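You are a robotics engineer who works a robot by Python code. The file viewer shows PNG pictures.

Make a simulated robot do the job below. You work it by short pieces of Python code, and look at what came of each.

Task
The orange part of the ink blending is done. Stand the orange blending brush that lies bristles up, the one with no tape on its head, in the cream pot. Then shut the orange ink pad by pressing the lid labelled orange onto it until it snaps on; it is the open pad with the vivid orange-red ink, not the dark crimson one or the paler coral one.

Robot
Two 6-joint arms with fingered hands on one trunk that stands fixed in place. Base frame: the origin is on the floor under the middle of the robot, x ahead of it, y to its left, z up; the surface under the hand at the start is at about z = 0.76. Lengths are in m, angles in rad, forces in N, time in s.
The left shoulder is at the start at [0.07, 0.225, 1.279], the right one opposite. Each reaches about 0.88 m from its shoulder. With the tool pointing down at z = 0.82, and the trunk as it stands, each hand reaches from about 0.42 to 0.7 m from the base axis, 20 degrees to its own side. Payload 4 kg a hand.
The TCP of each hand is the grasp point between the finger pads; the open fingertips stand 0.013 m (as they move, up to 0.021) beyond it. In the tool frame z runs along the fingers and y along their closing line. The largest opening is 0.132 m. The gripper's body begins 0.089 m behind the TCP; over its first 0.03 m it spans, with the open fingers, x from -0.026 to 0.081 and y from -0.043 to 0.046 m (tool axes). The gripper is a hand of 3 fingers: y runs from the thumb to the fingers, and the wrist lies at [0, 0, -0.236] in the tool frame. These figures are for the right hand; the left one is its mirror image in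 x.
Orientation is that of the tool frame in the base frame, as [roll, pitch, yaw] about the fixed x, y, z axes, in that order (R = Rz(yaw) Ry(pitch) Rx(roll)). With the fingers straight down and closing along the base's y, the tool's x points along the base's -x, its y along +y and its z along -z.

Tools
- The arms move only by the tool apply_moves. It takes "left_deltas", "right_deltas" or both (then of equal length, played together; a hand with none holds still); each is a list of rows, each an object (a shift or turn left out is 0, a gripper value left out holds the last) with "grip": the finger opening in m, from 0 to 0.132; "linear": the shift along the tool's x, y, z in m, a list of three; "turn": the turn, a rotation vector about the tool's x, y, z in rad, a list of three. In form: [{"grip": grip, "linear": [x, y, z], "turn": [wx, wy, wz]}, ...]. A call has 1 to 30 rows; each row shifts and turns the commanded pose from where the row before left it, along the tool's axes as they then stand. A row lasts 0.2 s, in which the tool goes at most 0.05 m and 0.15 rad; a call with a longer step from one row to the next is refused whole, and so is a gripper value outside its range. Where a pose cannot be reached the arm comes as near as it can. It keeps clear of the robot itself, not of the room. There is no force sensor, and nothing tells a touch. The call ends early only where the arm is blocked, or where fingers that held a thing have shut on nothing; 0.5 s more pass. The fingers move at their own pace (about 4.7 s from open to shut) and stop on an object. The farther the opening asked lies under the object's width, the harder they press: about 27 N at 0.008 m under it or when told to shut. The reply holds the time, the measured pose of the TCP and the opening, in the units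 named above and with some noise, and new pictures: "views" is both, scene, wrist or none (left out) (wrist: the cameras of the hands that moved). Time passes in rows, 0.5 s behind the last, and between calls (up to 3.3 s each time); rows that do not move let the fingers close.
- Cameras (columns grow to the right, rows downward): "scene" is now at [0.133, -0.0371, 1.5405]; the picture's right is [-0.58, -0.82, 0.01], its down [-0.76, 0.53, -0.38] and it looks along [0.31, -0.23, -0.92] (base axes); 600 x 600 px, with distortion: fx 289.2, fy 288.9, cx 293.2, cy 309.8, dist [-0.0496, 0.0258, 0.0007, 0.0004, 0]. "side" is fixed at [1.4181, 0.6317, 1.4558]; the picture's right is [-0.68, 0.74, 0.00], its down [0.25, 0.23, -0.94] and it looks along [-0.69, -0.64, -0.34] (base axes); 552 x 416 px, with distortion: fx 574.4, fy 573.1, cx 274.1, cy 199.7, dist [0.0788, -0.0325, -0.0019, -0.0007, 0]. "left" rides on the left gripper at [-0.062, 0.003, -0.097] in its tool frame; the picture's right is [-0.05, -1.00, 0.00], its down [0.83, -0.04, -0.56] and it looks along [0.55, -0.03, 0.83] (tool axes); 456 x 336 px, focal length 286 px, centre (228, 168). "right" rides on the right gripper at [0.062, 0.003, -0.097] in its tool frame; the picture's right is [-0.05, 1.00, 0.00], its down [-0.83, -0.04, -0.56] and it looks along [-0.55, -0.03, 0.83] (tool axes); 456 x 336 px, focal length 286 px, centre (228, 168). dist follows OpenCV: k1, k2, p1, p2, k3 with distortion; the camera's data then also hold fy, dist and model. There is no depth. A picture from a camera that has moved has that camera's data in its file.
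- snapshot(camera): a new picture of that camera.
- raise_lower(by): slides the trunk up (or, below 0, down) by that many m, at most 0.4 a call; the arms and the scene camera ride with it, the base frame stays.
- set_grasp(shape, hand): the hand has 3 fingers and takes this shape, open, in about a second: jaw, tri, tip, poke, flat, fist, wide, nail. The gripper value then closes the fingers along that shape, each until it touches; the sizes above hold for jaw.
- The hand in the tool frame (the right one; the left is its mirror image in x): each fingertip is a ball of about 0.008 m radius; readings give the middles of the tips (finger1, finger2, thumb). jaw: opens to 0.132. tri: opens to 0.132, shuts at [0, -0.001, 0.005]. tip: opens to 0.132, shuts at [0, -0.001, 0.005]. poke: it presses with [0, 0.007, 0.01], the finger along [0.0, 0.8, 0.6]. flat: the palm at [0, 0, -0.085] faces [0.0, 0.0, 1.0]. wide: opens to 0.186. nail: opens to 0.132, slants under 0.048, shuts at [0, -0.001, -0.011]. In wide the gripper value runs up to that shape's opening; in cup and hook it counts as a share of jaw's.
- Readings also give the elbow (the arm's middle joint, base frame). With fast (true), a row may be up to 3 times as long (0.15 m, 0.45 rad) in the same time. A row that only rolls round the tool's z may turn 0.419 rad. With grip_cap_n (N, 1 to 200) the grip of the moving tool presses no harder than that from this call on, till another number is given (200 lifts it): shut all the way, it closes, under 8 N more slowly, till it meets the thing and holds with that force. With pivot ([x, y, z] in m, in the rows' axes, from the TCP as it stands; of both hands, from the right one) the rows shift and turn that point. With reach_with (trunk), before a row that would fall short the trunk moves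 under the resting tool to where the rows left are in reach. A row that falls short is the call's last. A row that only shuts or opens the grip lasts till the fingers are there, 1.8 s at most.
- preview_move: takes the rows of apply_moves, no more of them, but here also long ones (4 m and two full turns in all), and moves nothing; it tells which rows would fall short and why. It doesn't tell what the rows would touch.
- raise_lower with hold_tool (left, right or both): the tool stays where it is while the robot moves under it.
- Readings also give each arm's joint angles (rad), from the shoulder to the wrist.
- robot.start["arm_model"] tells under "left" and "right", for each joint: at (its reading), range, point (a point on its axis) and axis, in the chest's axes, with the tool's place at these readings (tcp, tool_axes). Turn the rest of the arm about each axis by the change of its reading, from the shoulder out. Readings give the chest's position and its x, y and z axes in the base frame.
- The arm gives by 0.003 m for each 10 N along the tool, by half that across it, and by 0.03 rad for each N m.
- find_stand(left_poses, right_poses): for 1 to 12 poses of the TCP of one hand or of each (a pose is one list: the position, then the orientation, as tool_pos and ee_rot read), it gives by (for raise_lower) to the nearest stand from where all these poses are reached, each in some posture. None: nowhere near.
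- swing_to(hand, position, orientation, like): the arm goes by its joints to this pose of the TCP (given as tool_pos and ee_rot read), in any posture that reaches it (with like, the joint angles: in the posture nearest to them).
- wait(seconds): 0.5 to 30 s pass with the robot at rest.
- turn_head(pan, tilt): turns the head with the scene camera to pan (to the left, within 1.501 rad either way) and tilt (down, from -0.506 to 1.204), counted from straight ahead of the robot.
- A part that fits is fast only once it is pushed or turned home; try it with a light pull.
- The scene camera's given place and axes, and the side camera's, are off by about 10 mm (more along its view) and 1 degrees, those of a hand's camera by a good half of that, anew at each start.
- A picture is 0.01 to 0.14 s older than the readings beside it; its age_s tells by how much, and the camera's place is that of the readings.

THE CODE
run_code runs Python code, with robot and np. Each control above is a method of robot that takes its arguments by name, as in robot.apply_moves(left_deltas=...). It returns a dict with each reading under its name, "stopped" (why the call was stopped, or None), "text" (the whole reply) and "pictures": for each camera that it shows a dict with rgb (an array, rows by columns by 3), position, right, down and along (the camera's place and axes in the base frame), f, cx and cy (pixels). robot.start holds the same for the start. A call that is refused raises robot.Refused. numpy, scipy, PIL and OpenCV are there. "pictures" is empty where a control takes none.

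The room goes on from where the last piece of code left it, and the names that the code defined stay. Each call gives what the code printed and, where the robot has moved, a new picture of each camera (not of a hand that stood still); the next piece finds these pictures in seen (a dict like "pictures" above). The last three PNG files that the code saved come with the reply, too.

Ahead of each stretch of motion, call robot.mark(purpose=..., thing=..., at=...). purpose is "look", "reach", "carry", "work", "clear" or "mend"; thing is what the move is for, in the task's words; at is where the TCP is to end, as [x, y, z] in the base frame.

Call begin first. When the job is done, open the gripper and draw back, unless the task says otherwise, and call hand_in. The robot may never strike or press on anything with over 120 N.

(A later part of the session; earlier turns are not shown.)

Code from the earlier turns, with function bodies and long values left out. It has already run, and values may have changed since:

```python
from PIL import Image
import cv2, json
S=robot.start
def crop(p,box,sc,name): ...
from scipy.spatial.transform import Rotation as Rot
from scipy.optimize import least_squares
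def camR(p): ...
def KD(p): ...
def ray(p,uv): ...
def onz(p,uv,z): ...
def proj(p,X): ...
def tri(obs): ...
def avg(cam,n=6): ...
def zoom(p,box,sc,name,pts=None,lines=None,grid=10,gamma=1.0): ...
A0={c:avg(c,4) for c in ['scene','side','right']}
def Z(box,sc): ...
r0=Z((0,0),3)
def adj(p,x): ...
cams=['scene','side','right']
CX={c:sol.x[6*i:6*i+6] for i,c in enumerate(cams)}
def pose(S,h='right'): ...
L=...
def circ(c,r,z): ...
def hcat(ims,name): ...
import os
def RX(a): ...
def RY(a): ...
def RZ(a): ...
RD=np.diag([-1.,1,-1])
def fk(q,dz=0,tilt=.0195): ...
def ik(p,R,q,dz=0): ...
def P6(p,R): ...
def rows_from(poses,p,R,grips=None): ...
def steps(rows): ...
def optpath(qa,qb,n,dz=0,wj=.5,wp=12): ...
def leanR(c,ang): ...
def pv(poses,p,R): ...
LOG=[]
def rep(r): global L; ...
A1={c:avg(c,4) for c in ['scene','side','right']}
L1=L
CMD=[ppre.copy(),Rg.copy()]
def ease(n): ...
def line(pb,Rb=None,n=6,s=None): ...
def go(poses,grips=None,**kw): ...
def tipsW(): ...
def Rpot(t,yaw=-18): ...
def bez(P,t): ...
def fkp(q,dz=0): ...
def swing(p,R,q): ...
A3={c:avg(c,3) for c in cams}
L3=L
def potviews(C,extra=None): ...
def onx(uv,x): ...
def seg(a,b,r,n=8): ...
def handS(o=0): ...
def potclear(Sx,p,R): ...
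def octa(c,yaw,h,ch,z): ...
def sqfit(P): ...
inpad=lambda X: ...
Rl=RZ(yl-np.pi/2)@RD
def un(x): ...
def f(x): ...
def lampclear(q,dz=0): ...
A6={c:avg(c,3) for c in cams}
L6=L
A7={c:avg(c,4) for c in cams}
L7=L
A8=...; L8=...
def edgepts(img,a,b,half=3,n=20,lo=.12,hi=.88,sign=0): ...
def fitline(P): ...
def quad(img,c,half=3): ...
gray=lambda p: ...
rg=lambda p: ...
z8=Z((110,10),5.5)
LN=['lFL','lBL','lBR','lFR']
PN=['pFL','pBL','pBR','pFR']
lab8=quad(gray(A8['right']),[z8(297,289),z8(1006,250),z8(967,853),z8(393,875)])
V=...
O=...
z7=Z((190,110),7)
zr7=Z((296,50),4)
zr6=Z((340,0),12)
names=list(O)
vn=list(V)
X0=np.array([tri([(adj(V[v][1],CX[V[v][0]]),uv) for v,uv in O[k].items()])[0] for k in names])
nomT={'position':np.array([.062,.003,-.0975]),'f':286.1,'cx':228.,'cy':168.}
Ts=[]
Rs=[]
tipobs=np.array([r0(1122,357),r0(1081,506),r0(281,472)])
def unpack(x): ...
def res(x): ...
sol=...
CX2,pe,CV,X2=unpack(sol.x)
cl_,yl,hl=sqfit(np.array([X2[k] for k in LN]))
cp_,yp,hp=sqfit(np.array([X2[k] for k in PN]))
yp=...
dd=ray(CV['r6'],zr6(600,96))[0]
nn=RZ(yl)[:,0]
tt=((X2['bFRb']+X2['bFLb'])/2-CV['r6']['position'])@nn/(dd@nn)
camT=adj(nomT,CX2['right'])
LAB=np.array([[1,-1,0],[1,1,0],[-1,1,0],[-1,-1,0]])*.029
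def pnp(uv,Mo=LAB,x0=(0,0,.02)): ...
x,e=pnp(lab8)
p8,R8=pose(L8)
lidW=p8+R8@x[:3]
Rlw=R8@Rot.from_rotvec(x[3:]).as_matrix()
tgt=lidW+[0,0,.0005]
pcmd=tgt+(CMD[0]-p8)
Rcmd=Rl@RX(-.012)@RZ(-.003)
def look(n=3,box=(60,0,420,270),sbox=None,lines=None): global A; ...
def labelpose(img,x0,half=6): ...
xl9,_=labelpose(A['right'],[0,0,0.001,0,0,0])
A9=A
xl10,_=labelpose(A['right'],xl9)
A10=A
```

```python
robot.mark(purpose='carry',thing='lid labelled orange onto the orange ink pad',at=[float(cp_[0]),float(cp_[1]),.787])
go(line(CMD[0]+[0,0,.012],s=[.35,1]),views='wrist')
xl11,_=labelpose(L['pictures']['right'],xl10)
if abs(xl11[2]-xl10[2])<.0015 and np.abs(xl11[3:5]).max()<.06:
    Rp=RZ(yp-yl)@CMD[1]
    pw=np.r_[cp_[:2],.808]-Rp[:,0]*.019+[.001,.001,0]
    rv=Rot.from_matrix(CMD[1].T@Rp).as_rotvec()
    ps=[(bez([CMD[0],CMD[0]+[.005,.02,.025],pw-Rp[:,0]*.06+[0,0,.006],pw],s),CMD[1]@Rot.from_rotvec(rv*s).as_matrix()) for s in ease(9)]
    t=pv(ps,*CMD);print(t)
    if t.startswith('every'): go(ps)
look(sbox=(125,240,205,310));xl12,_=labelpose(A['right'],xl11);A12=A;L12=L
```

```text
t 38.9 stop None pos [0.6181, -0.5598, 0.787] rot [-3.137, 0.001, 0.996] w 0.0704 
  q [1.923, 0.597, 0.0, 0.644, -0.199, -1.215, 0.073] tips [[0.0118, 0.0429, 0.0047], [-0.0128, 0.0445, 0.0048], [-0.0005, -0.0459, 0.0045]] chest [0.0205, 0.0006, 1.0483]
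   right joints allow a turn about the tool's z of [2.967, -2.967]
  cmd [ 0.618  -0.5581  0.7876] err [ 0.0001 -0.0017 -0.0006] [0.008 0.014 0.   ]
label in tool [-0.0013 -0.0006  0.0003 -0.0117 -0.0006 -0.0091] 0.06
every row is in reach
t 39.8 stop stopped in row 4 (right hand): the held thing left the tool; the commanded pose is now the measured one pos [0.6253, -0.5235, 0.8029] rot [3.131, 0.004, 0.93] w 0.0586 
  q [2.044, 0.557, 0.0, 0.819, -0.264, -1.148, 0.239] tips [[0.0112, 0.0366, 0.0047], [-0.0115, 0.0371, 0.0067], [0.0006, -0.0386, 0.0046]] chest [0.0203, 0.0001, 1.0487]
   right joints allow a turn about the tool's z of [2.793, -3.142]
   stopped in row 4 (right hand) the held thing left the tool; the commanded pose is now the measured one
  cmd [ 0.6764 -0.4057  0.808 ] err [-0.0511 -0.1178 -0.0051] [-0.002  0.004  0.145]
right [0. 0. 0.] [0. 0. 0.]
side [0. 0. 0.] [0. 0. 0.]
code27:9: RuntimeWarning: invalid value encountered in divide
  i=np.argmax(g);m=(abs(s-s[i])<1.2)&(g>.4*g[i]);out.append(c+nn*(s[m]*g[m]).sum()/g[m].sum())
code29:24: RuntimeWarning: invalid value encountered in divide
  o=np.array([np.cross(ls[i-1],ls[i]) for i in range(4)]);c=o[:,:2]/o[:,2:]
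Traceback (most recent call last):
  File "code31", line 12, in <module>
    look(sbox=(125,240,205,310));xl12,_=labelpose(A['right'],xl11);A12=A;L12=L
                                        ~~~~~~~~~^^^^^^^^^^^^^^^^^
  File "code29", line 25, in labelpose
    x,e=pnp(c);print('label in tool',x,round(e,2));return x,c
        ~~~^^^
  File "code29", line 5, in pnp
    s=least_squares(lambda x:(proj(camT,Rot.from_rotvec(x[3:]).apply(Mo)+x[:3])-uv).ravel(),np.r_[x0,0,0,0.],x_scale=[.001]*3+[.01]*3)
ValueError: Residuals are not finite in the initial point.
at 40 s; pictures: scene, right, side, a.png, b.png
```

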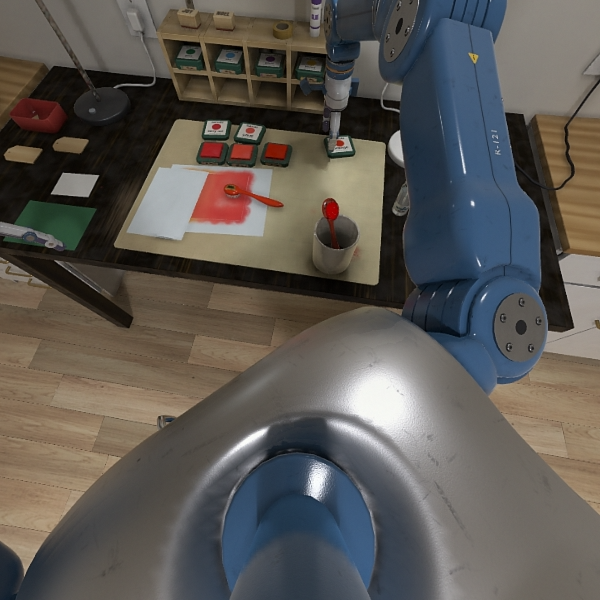

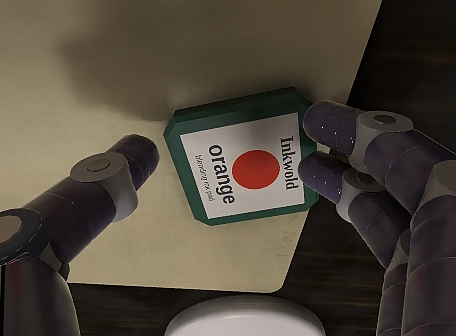

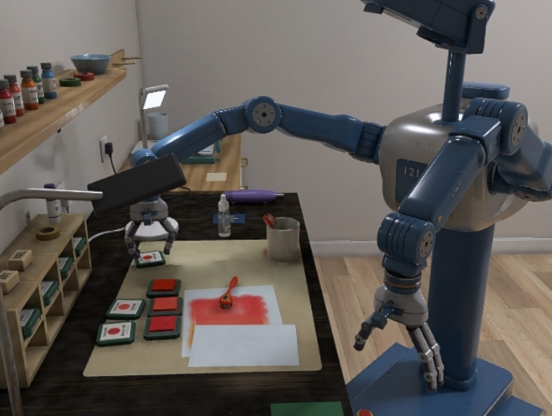

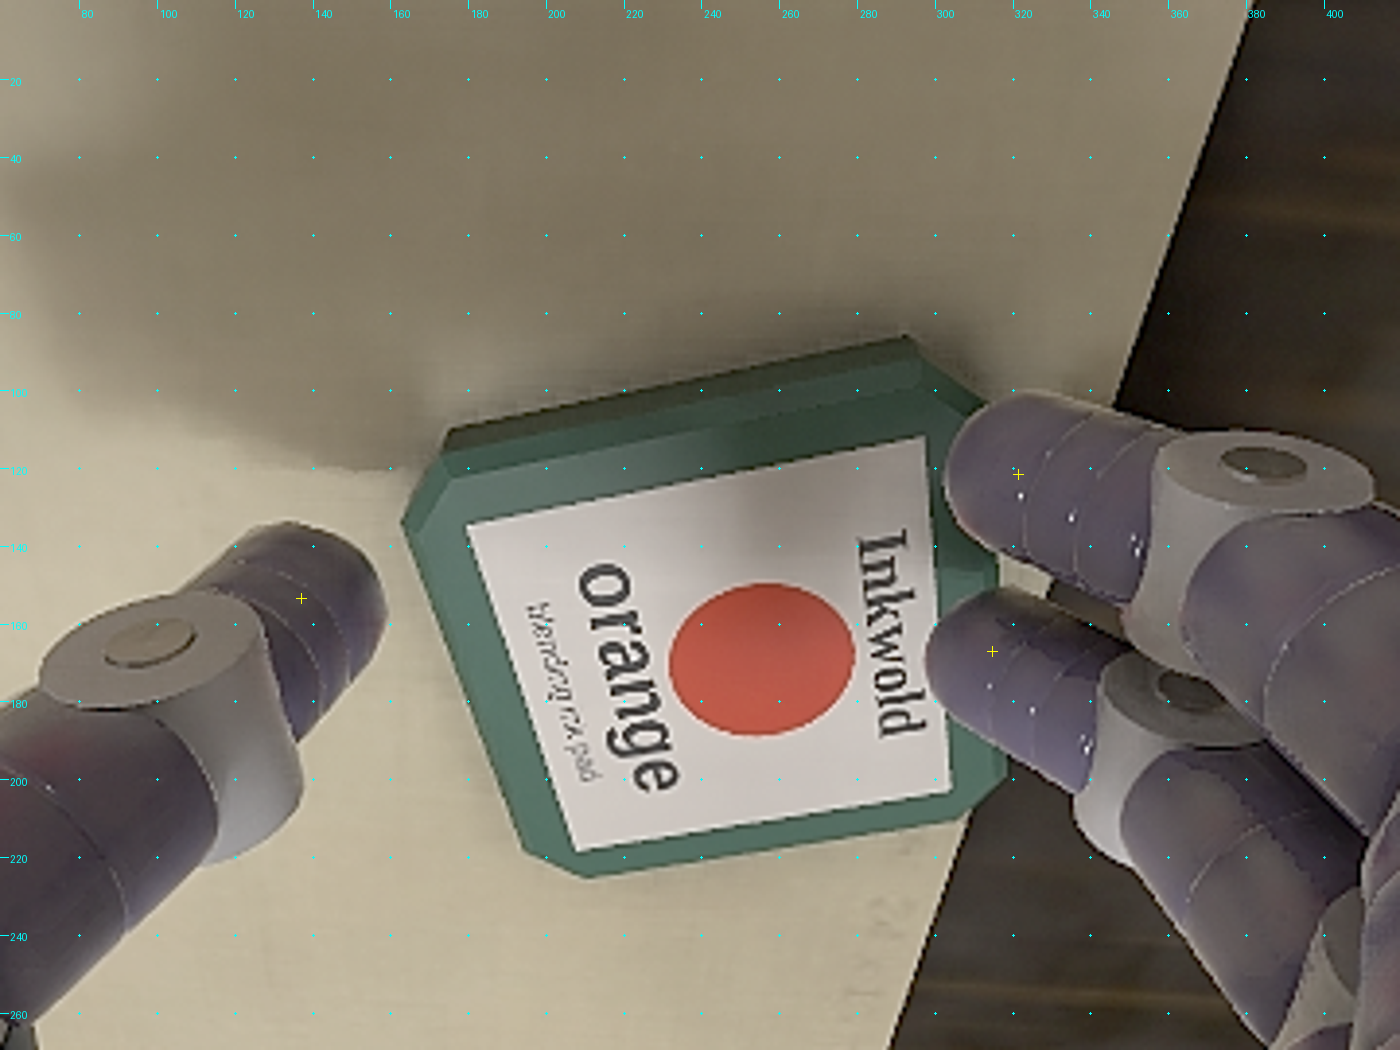

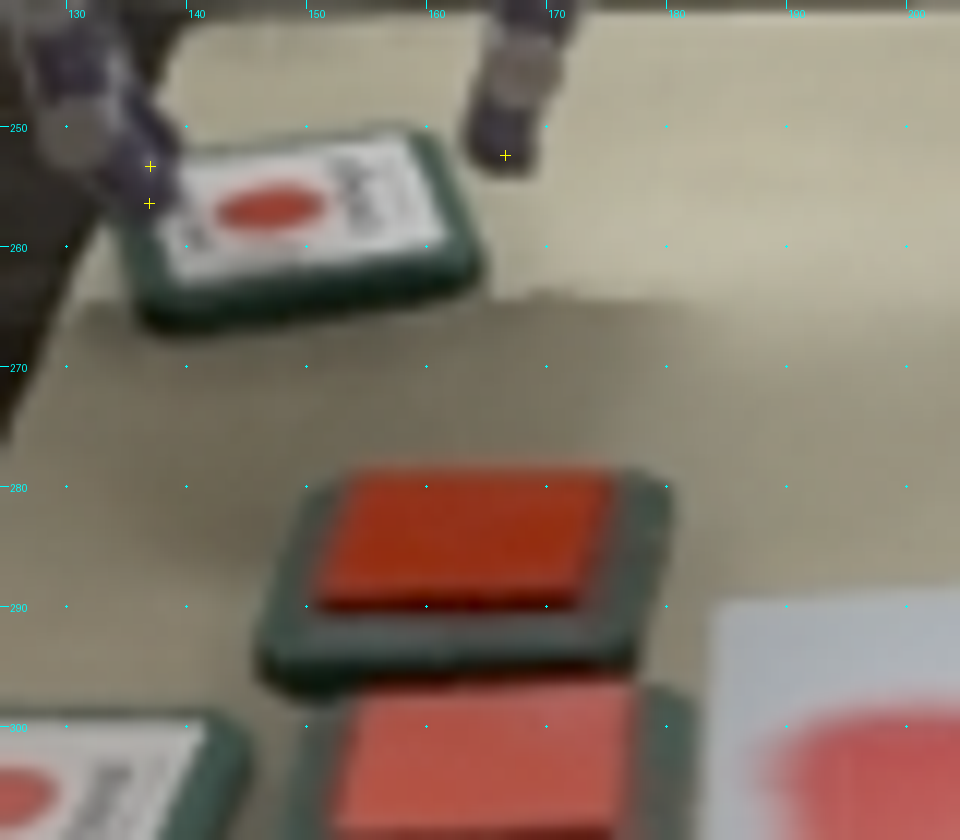

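```python
A12=A;L12=L
print(L['text'])
gl=LOG[-2]['pictures']['right']
def zc(p,box,sc,gamma=.55,**kw):
    zoom(p,box,sc,'t.png',gamma=gamma,**kw);i=Image.open('t.png').copy();os.remove('t.png');return i
hcat([zc(p,(50,40,170,230),5) for p in [A9['right'],A10['right'],gl]],'a.png')
hcat([zc(p,(280,40,400,230),5) for p in [A9['right'],A10['right'],gl]],'b.png')
zz=Z((60,0),1400/360)
c=quad(A['right']['rgb'][...,0].astype(float),[zz(466,524),zz(924,435),zz(952,790),zz(578,852)])
xl12,e=pnp(c,x0=(-.02,0,.03));print(xl12,e)
def lidlines(x,spec=[(.038,.008,.0107),(.038,.008,.0035),(.035,.007,.0003)]):
    return [proj(camT,Rot.from_rotvec(x[3:]).apply(octa([0,0],0,h,ch,z))+x[:3]) for h,ch,z in spec]
hcat([zc(A['right'],(155,80,235,160),10),zc(A['right'],(155,80,235,160),10,lines=lidlines(xl12))],'c.png')
```

```text
time: 39.8
left_tool_pos: [0.658, 0.2245, 0.8461]
left_ee_rot: [-3.14, -0.004, 3.141]
left_gripper_width: 0.1319
left_shape: jaw
left_fingertips: [[-0.0123, 0.074, 0.0045], [0.0116, 0.0741, 0.0051], [-0.0006, -0.0743, 0.0045]]
left_joint angles: [2.218, 0.0, 0.0, 1.145, 0.0, -1.058, 1.569]
left_elbow: [0.3426, 0.2237, 1.2161]
right_tool_pos: [0.6253, -0.5235, 0.8029]
right_ee_rot: [3.131, 0.004, 0.93]
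right_gripper_width: 0.0586
right_shape: jaw
right_fingertips: [[0.0112, 0.0366, 0.0047], [-0.0115, 0.0371, 0.0067], [0.0006, -0.0386, 0.0046]]
right_joint angles: [2.044, 0.557, 0.0, 0.819, -0.264, -1.148, 0.239]
right_elbow: [0.329, -0.3947, 1.149]
right joints allow a turn about the tool's z of: [2.793, -3.142]
trunk travel left (down, up): [-0.582, 0.258]
chest position: [0.0203, 0.0001, 1.0487]
chest axes: [[0.9998, 0.0, -0.0191], [-0.0001, 1.0, -0.0007], [0.0191, 0.0007, 0.9998]]
head pan, tilt: [-0.614, 1.162]
stopped in row 4 (right hand): the held thing left the tool; the commanded pose is now the measured one
[-0.0278  0.0082  0.0292  0.0186  0.0075 -0.1499] 0.24137185395488814
at 40 s; pictures: a.png, b.png, c.png
```

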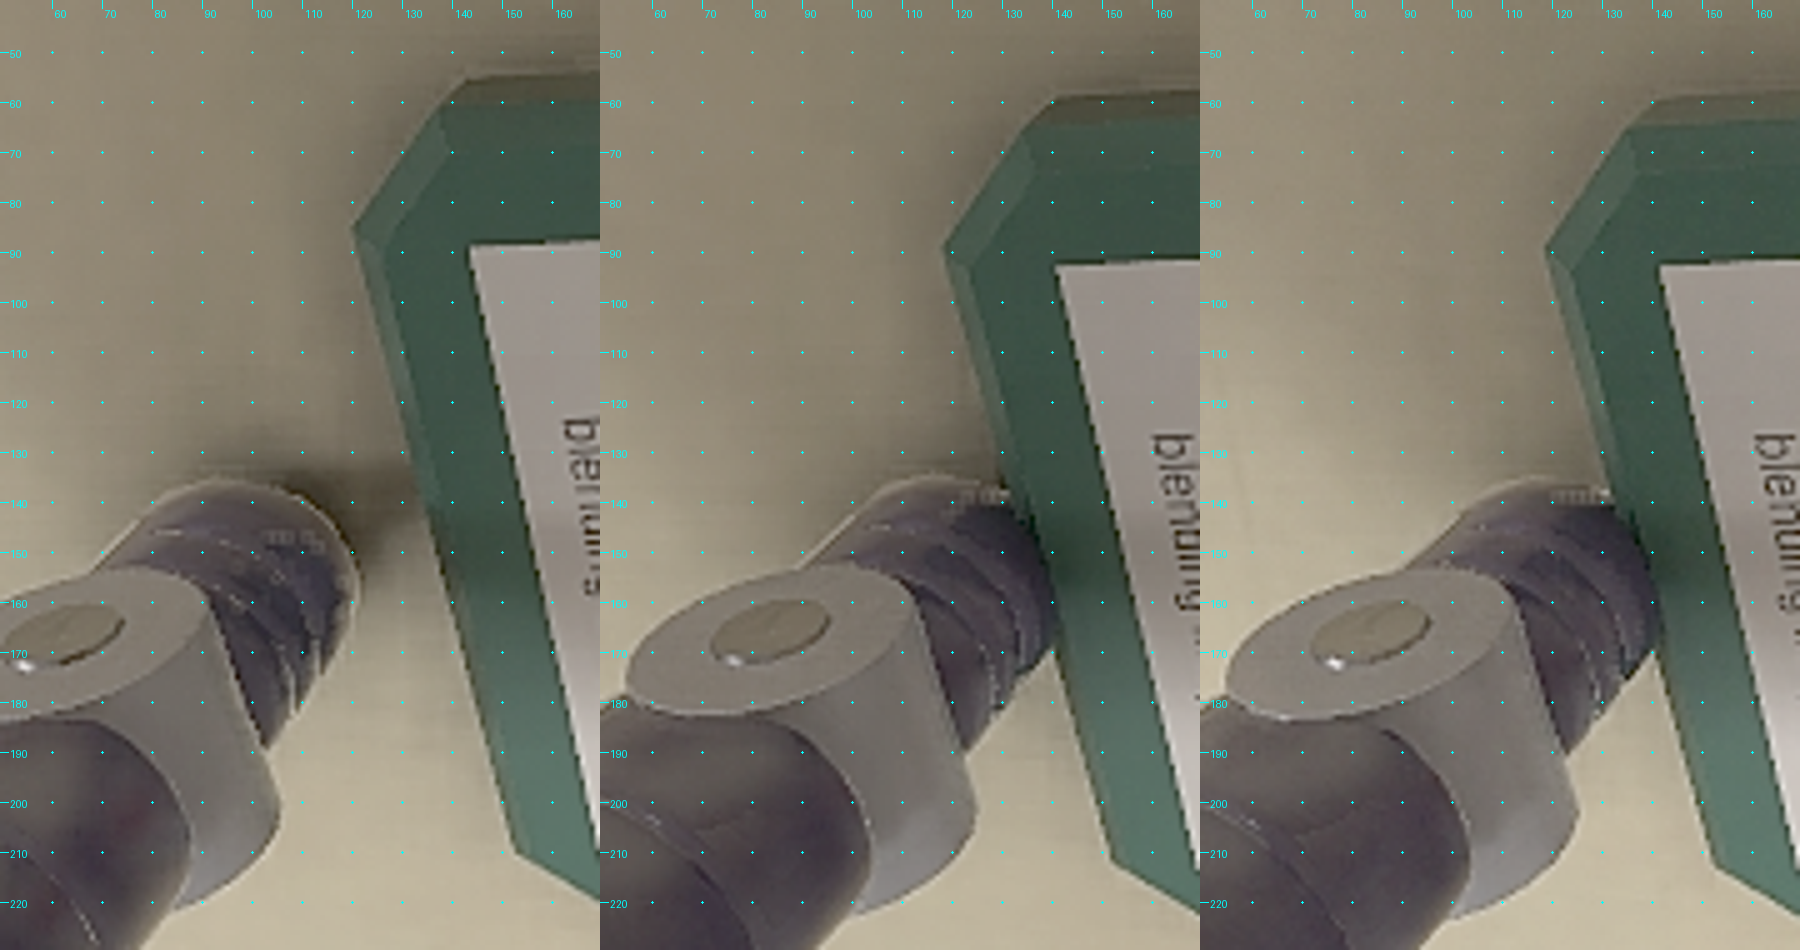

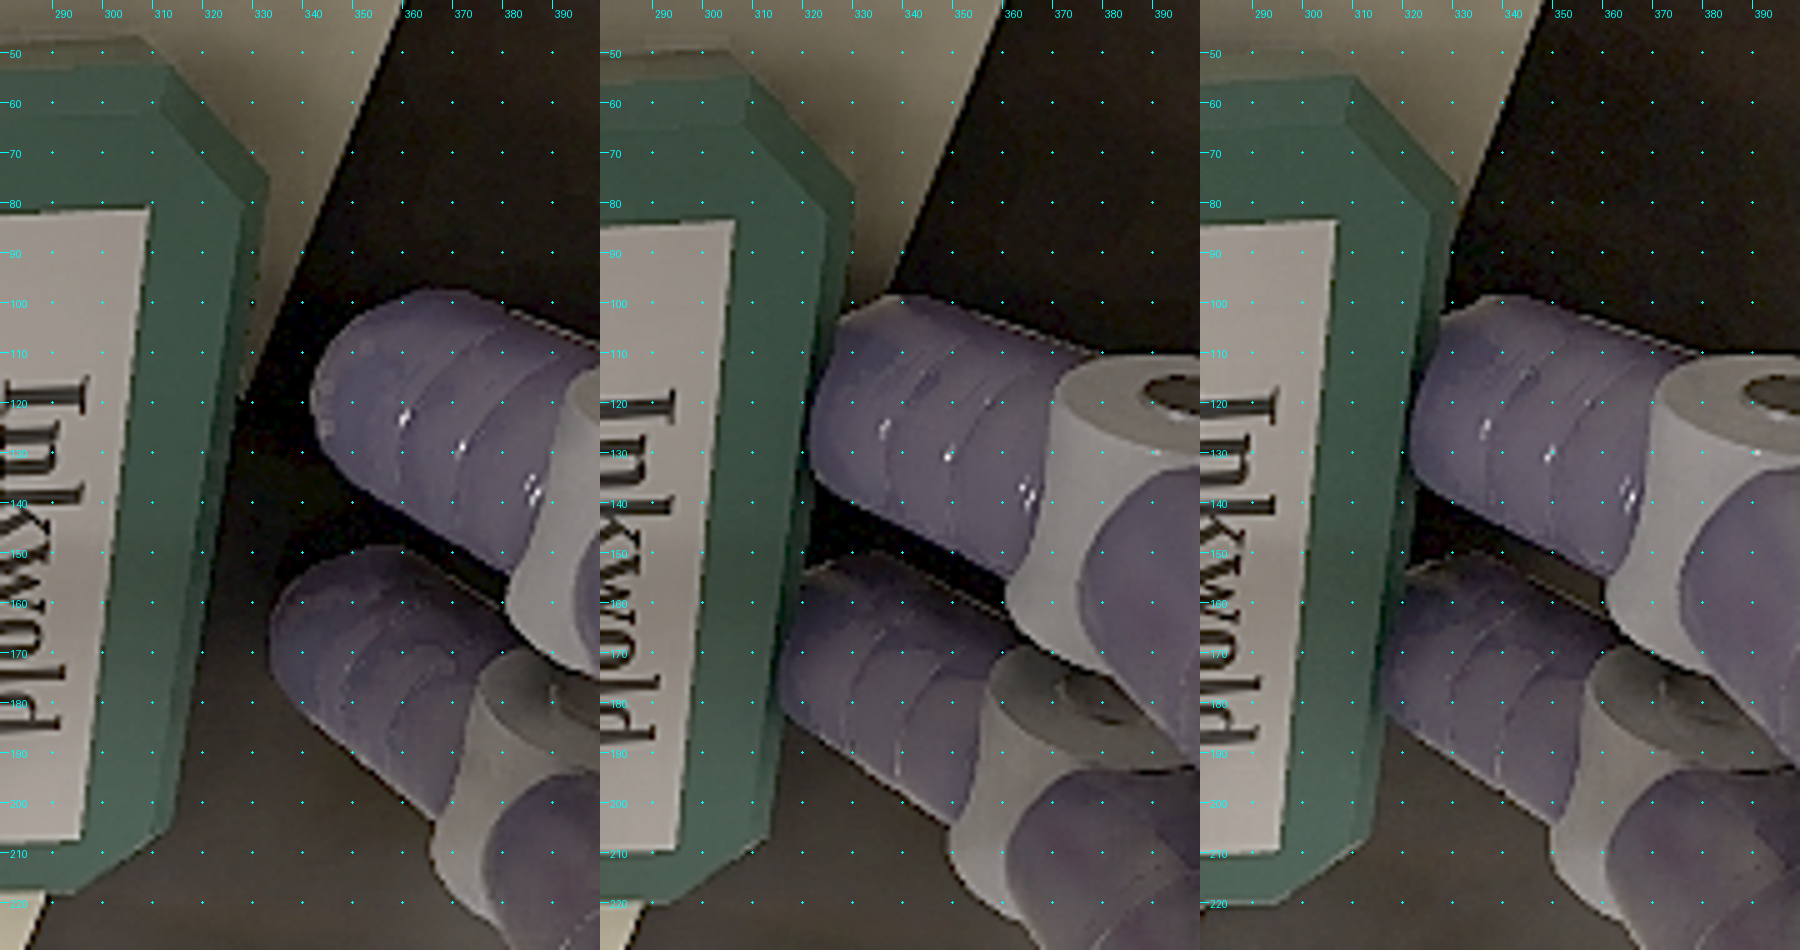

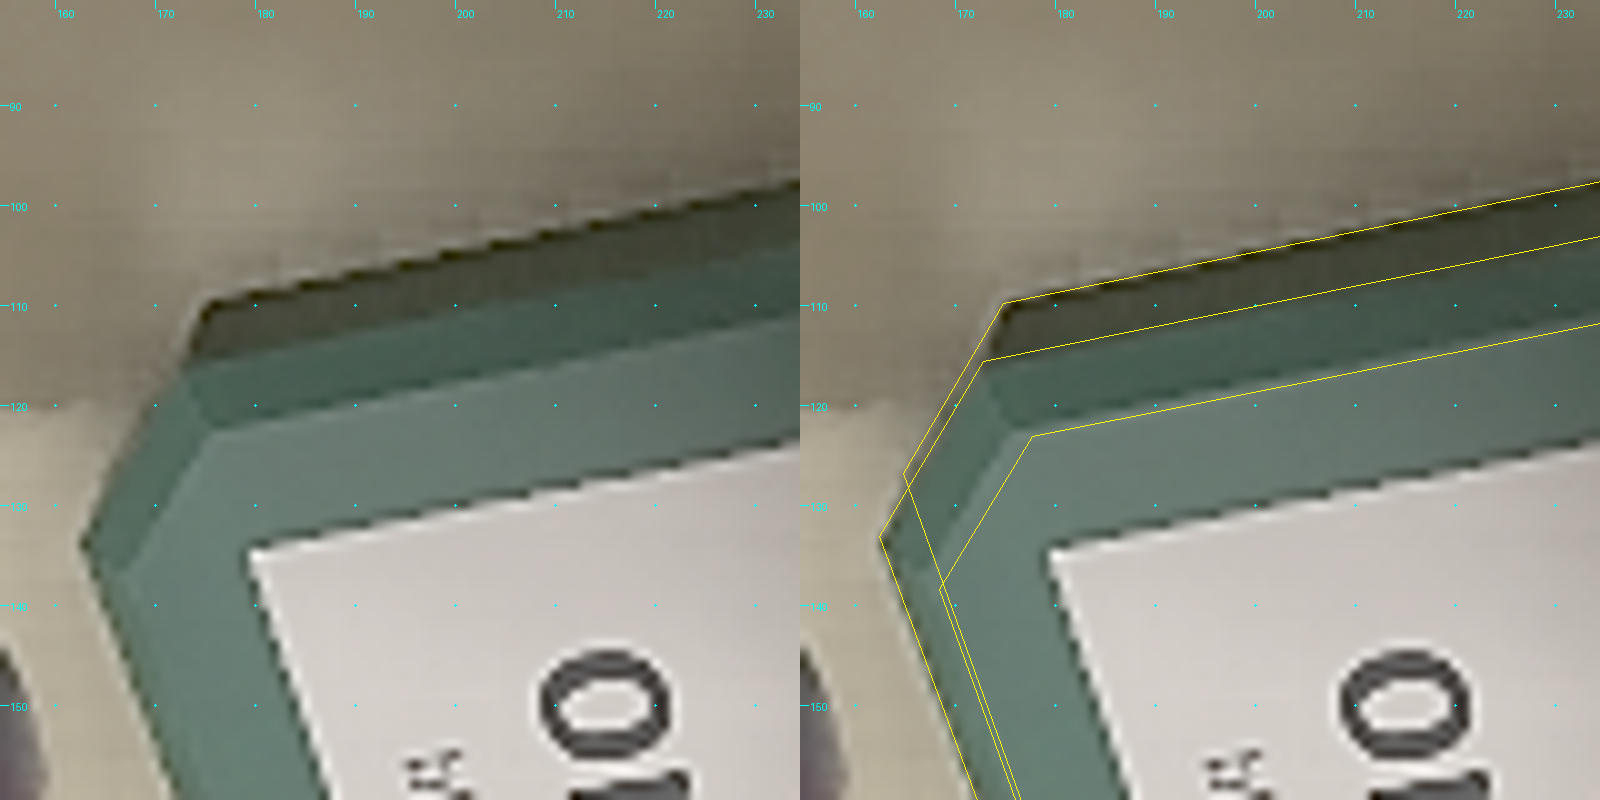

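```python
CMD[:]=list(pose(L))
pa,Ra=CMD[0].copy(),CMD[1].copy()
lidW=pa+Ra@xl12[:3];yl2=np.arctan2(*(Ra@Rot.from_rotvec(xl12[3:]).as_matrix())[[1,0],1]);print(lidW,np.degrees(yl2))
Rl2=RZ(yl2-np.pi/2)@RD@RX(-.015)
pt=lidW+[0,0,.003]
robot.mark(purpose='mend',thing='lid labelled orange, gripped anew after it slipped',at=[float(v) for v in lidW])
rv=Rot.from_matrix(Ra.T@Rl2).as_rotvec()
ps=[(np.r_[(pa+(pt-pa)*a)[:2],(pa+(pt-pa)*b)[2]],Ra@Rot.from_rotvec(rv*a).as_matrix()) for a,b in [(.1,0),(.35,.04),(.65,.12),(.88,.25),(1,.42),(1,.68),(1,.9),(1,1)]]
print(pv(ps,*CMD))
go(ps,grips=.085,grip_cap_n=200)
look(sbox=(105,215,185,280));xl13,_=labelpose(A['right'],[0,0,.003,0,0,0],half=8);A13=A;L13=L
```

```text
[ 0.6154 -0.551   0.7739] -28.12370393637941
every row is in reach
t 41.9 stop None pos [0.6165, -0.5508, 0.7776] rot [3.13, -0.003, 1.08] w 0.0827 
  q [1.974, 0.602, 0.0, 0.761, -0.234, -1.129, 0.023] tips [[0.0121, 0.0502, 0.0046], [-0.0124, 0.0498, 0.0054], [0.0003, -0.0511, 0.0041]] chest [0.0203, 0.0002, 1.0492]
   right joints allow a turn about the tool's z of [2.967, -2.967]
  cmd [ 0.6154 -0.551   0.7769] err [0.0011 0.0002 0.0007] [0.004 0.002 0.   ]
right [0. 0. 0.] [0. 0. 0.]
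side [0. 0. 0.] [0. 0. 0.]
label in tool [-0.0001 -0.0001  0.0028  0.0092 -0.0003 -0.0044] 0.14
at 42 s; pictures: scene, right, side, a.png, b.png
```

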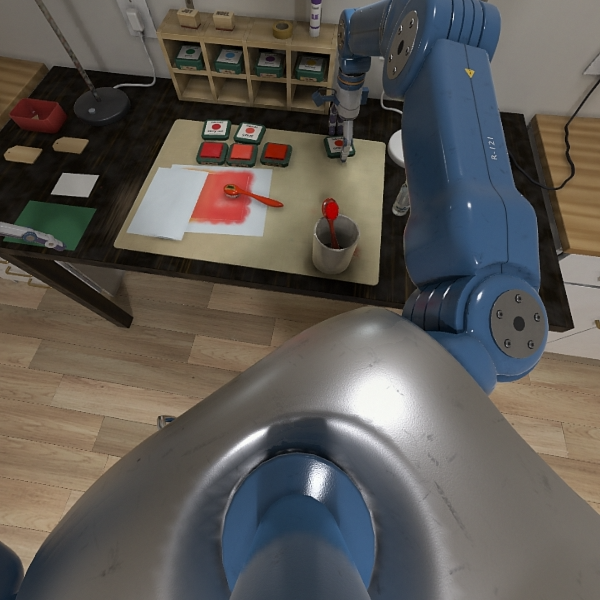

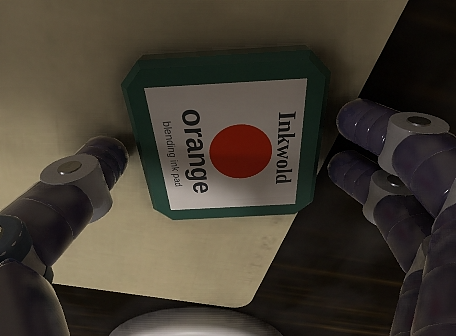

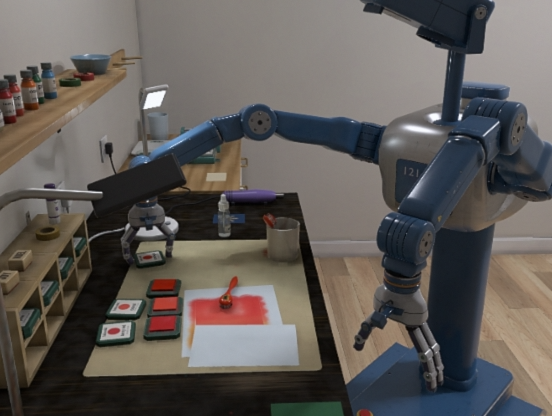

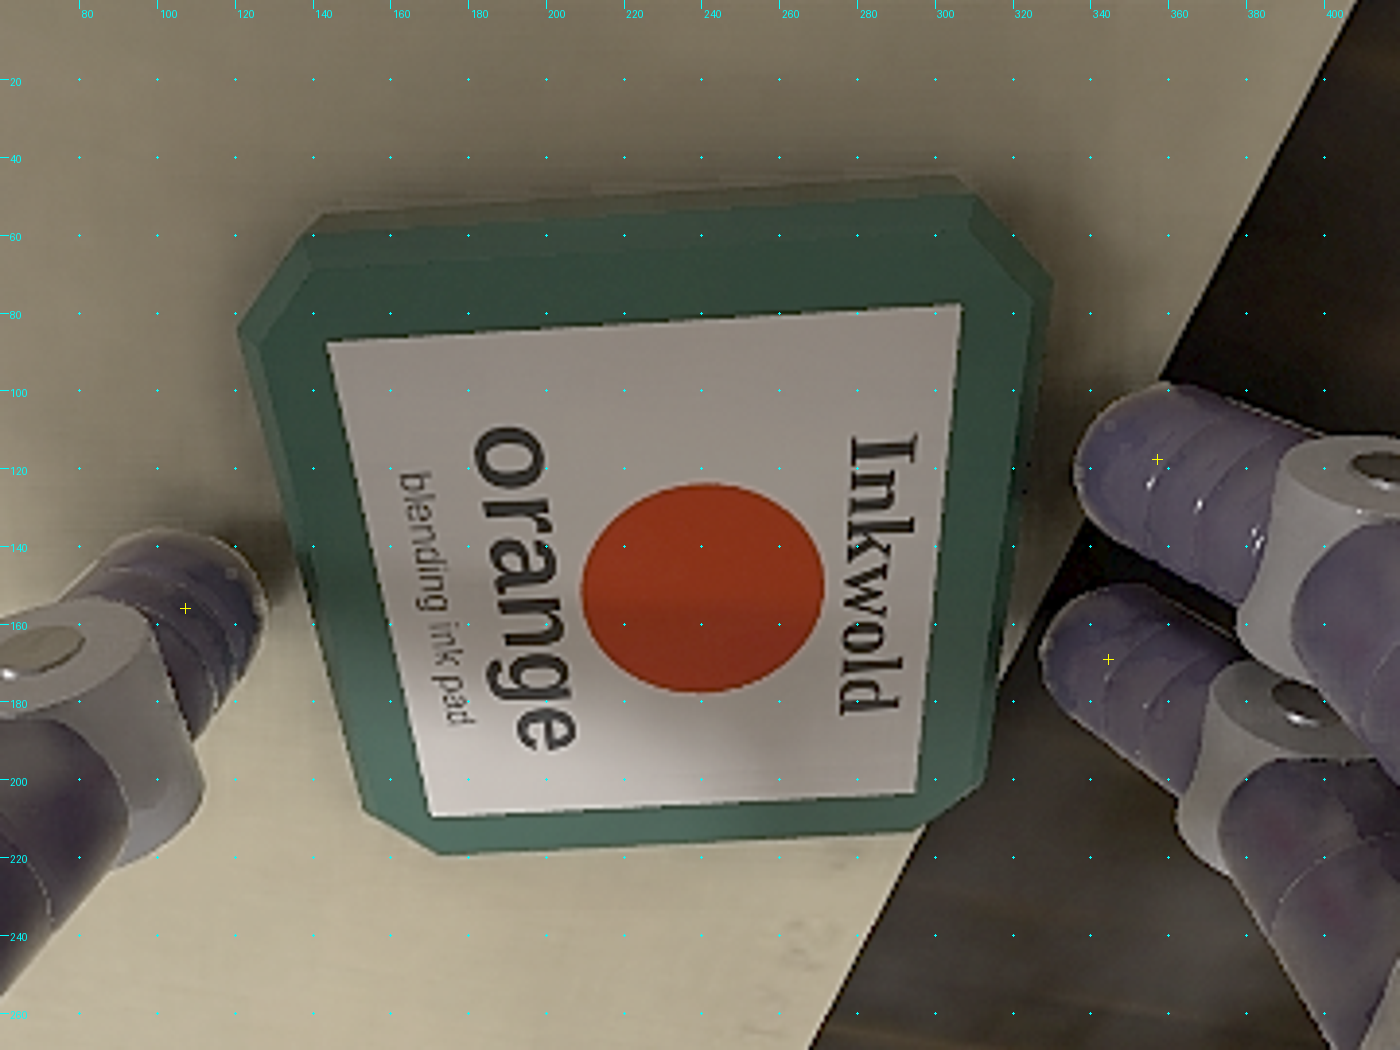

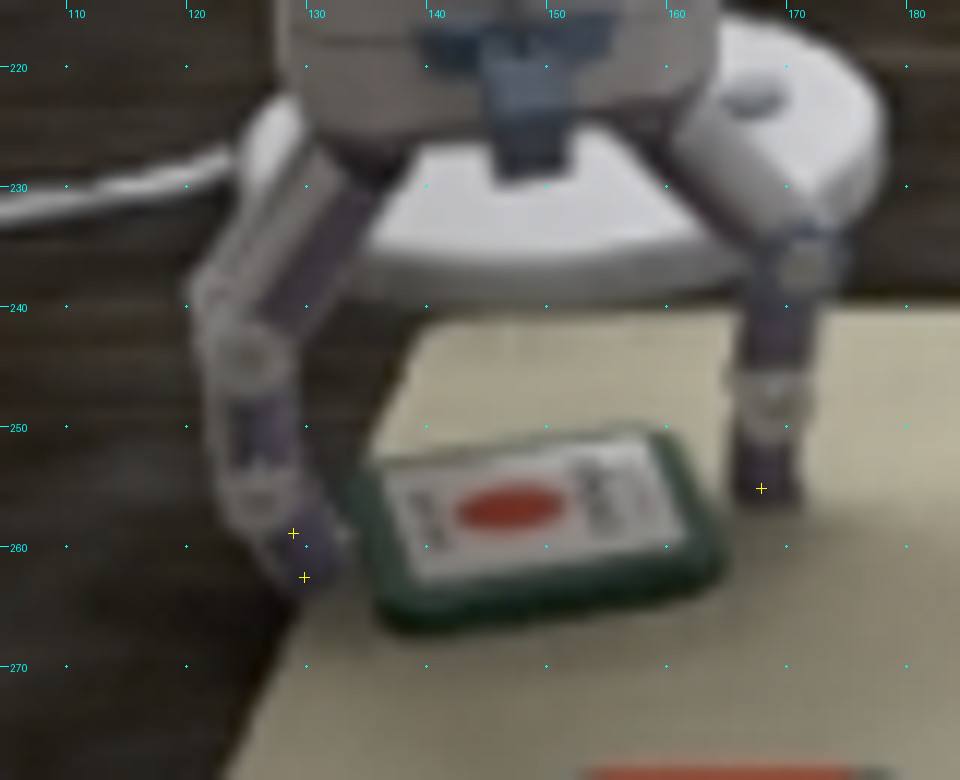

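```python
go(line(CMD[0]+[0,0,-.005],s=[.55,1]))
look(sbox=(105,215,185,280));xl14,_=labelpose(A['right'],[0,0,-.001,0,0,0],half=8);A14=A;L14=L
def shift(a,b,box):
    g=lambda p:np.float32(gray(p)[box[1]:box[3],box[0]:box[2]])
    W=np.eye(2,3,dtype=np.float32)
    try: cv2.findTransformECC(g(a),g(b),W,cv2.MOTION_TRANSLATION,(3,100,1e-6),None,3)
    except Exception as e: return None
    return W[:,2].round(2)
print('thumb',shift(A13['right'],A['right'],(50,157,95,180)),'f1',shift(A13['right'],A['right'],(395,112,440,132)),'f2',shift(A13['right'],A['right'],(375,172,402,194)))
```

```text
t 42.8 stop None pos [0.6174, -0.5512, 0.7755] rot [3.132, -0.001, 1.079] w 0.0827 
  q [1.955, 0.599, 0.0, 0.735, -0.22, -1.141, 0.016] tips [[0.0121, 0.0502, 0.0046], [-0.0124, 0.0498, 0.0054], [-0.0005, -0.0516, 0.0039]] chest [0.0199, 0.0007, 1.0493]
   right joints allow a turn about the tool's z of [2.967, -2.967]
  cmd [ 0.6154 -0.551   0.7719] err [ 0.002  -0.0002  0.0036] [ 0.003  0.004 -0.001]
right [0. 0. 0.] [0. 0. 0.]
side [0. 0. 0.] [0. 0. 0.]
label in tool [-0.0003 -0.0006  0.0007  0.01    0.0007 -0.0038] 0.03
thumb [-1.13  0.39] f1 [-0.09  0.01] f2 [0.06 0.01]
at 43 s; pictures: scene, side, a.png, b.png
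```

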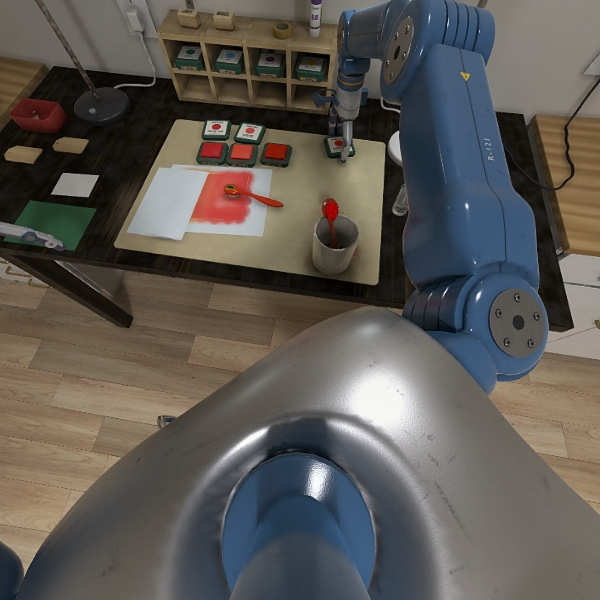

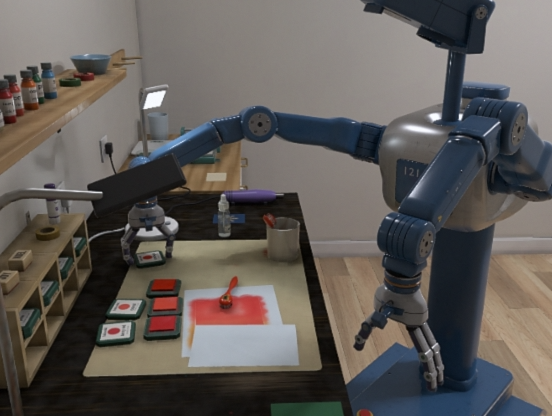

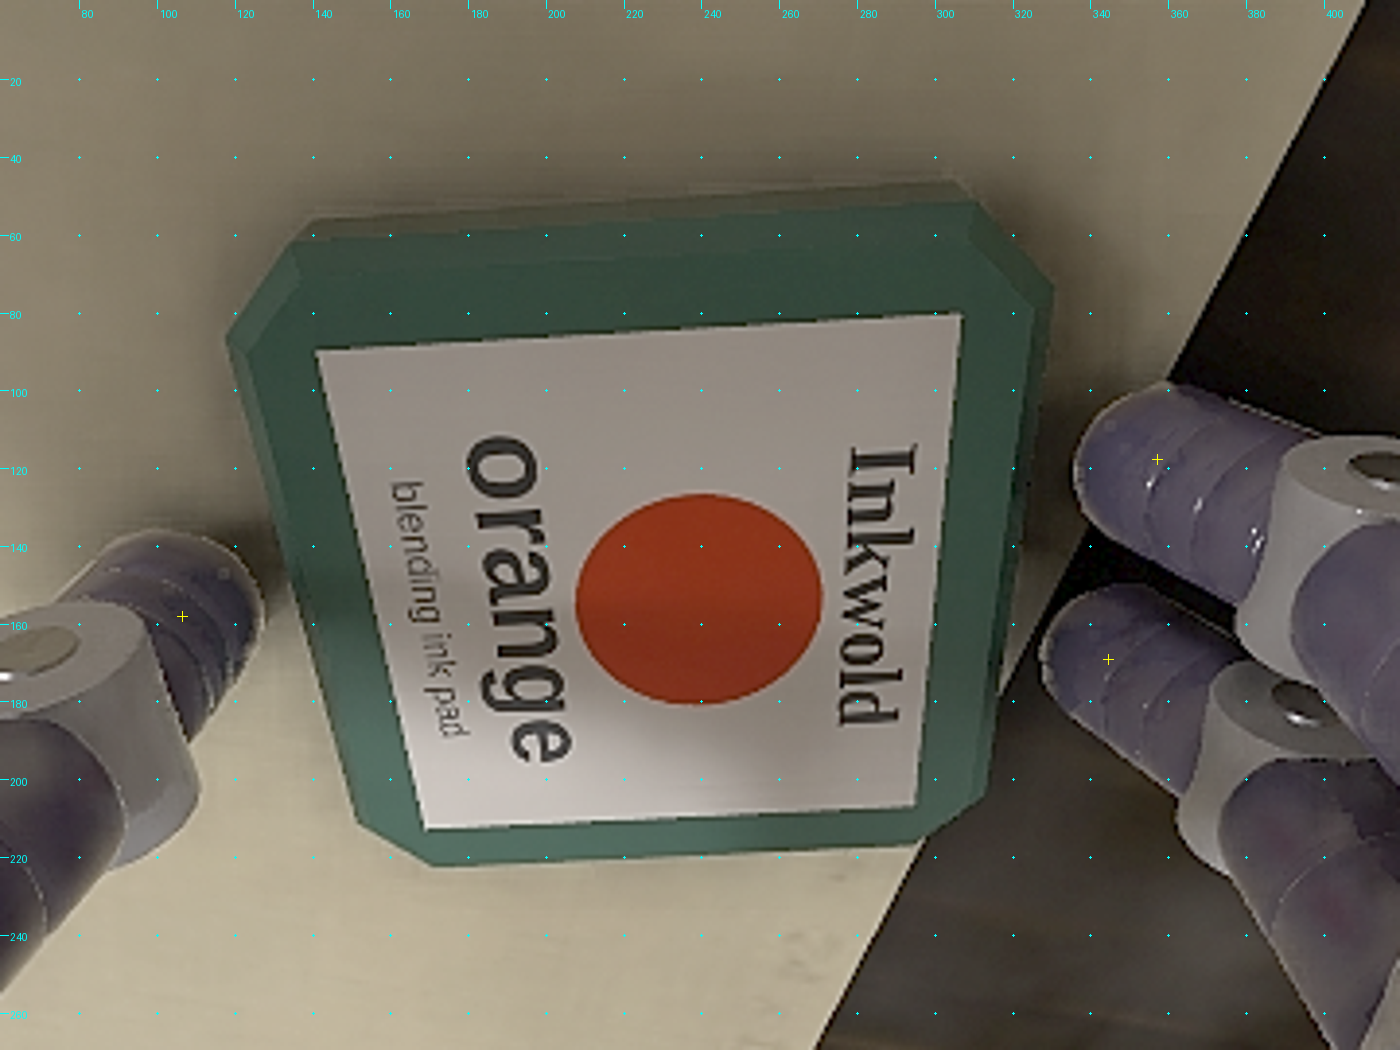

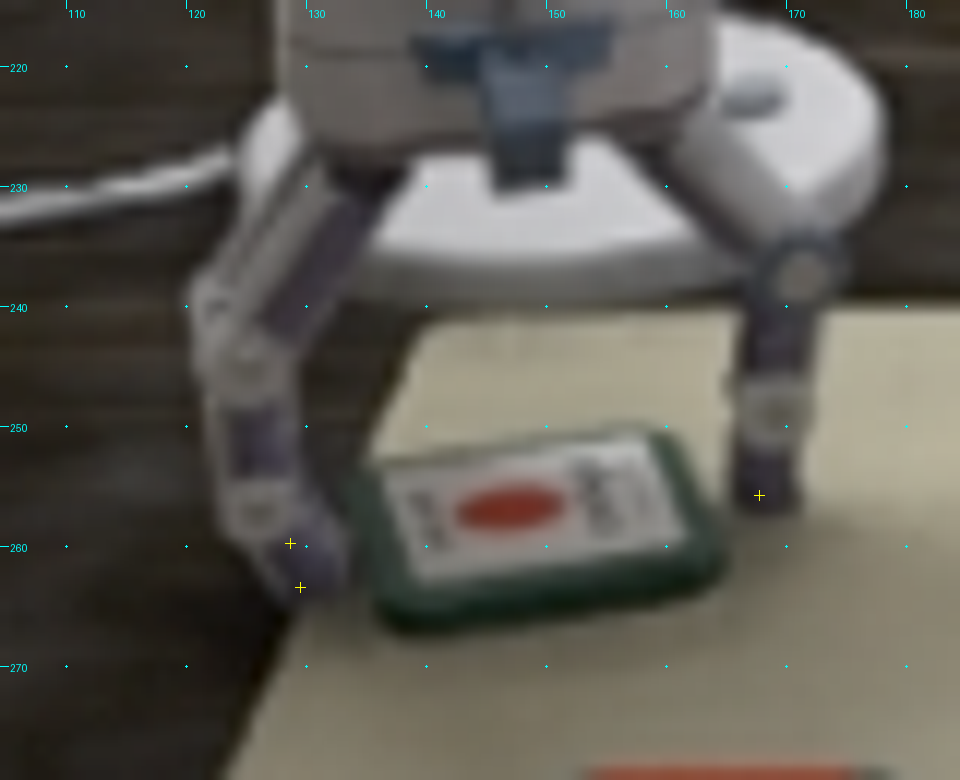

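```python
print('mat edge in tool',onz(camT,[(408,0),(360,98),(316,180),(268,269)],.0114))
go(line(CMD[0]+[0,0,.0008],CMD[1]@RX(.014),s=[1,1,1]),grips=[None,0,0],grip_cap_n=5)
look(sbox=(105,215,185,280));xl15,_=labelpose(A['right'],xl14);A15=A;L15=L
```

```text
mat edge in tool [[ 0.0505  0.0618  0.0114]
 [ 0.0174  0.0528  0.0114]
 [-0.0221  0.0401  0.0114]
 [-0.0872  0.0191  0.0114]]
t 44.1 stop None pos [0.6172, -0.5512, 0.7756] rot [-3.138, 0.002, 1.077] w 0.0786 
  q [1.941, 0.595, 0.0, 0.712, -0.213, -1.162, 0.016] tips [[0.0116, 0.0509, 0.0042], [-0.012, 0.0446, 0.0051], [0.0002, -0.0475, 0.0038]] chest [0.0199, 0.0006, 1.0492]
   right joints allow a turn about the tool's z of [2.967, -2.967]
  cmd [ 0.6154 -0.551   0.7727] err [ 0.0018 -0.0002  0.0029] [ 0.     0.005 -0.003]
right [0. 0. 0.] [0. 0. 0.]
side [0. 0. 0.] [0. 0. 0.]
label in tool [-0.0002 -0.0012  0.0009 -0.0007  0.0041  0.001 ] 0.16
at 44 s; pictures: scene, right, side, a.png, b.png
```

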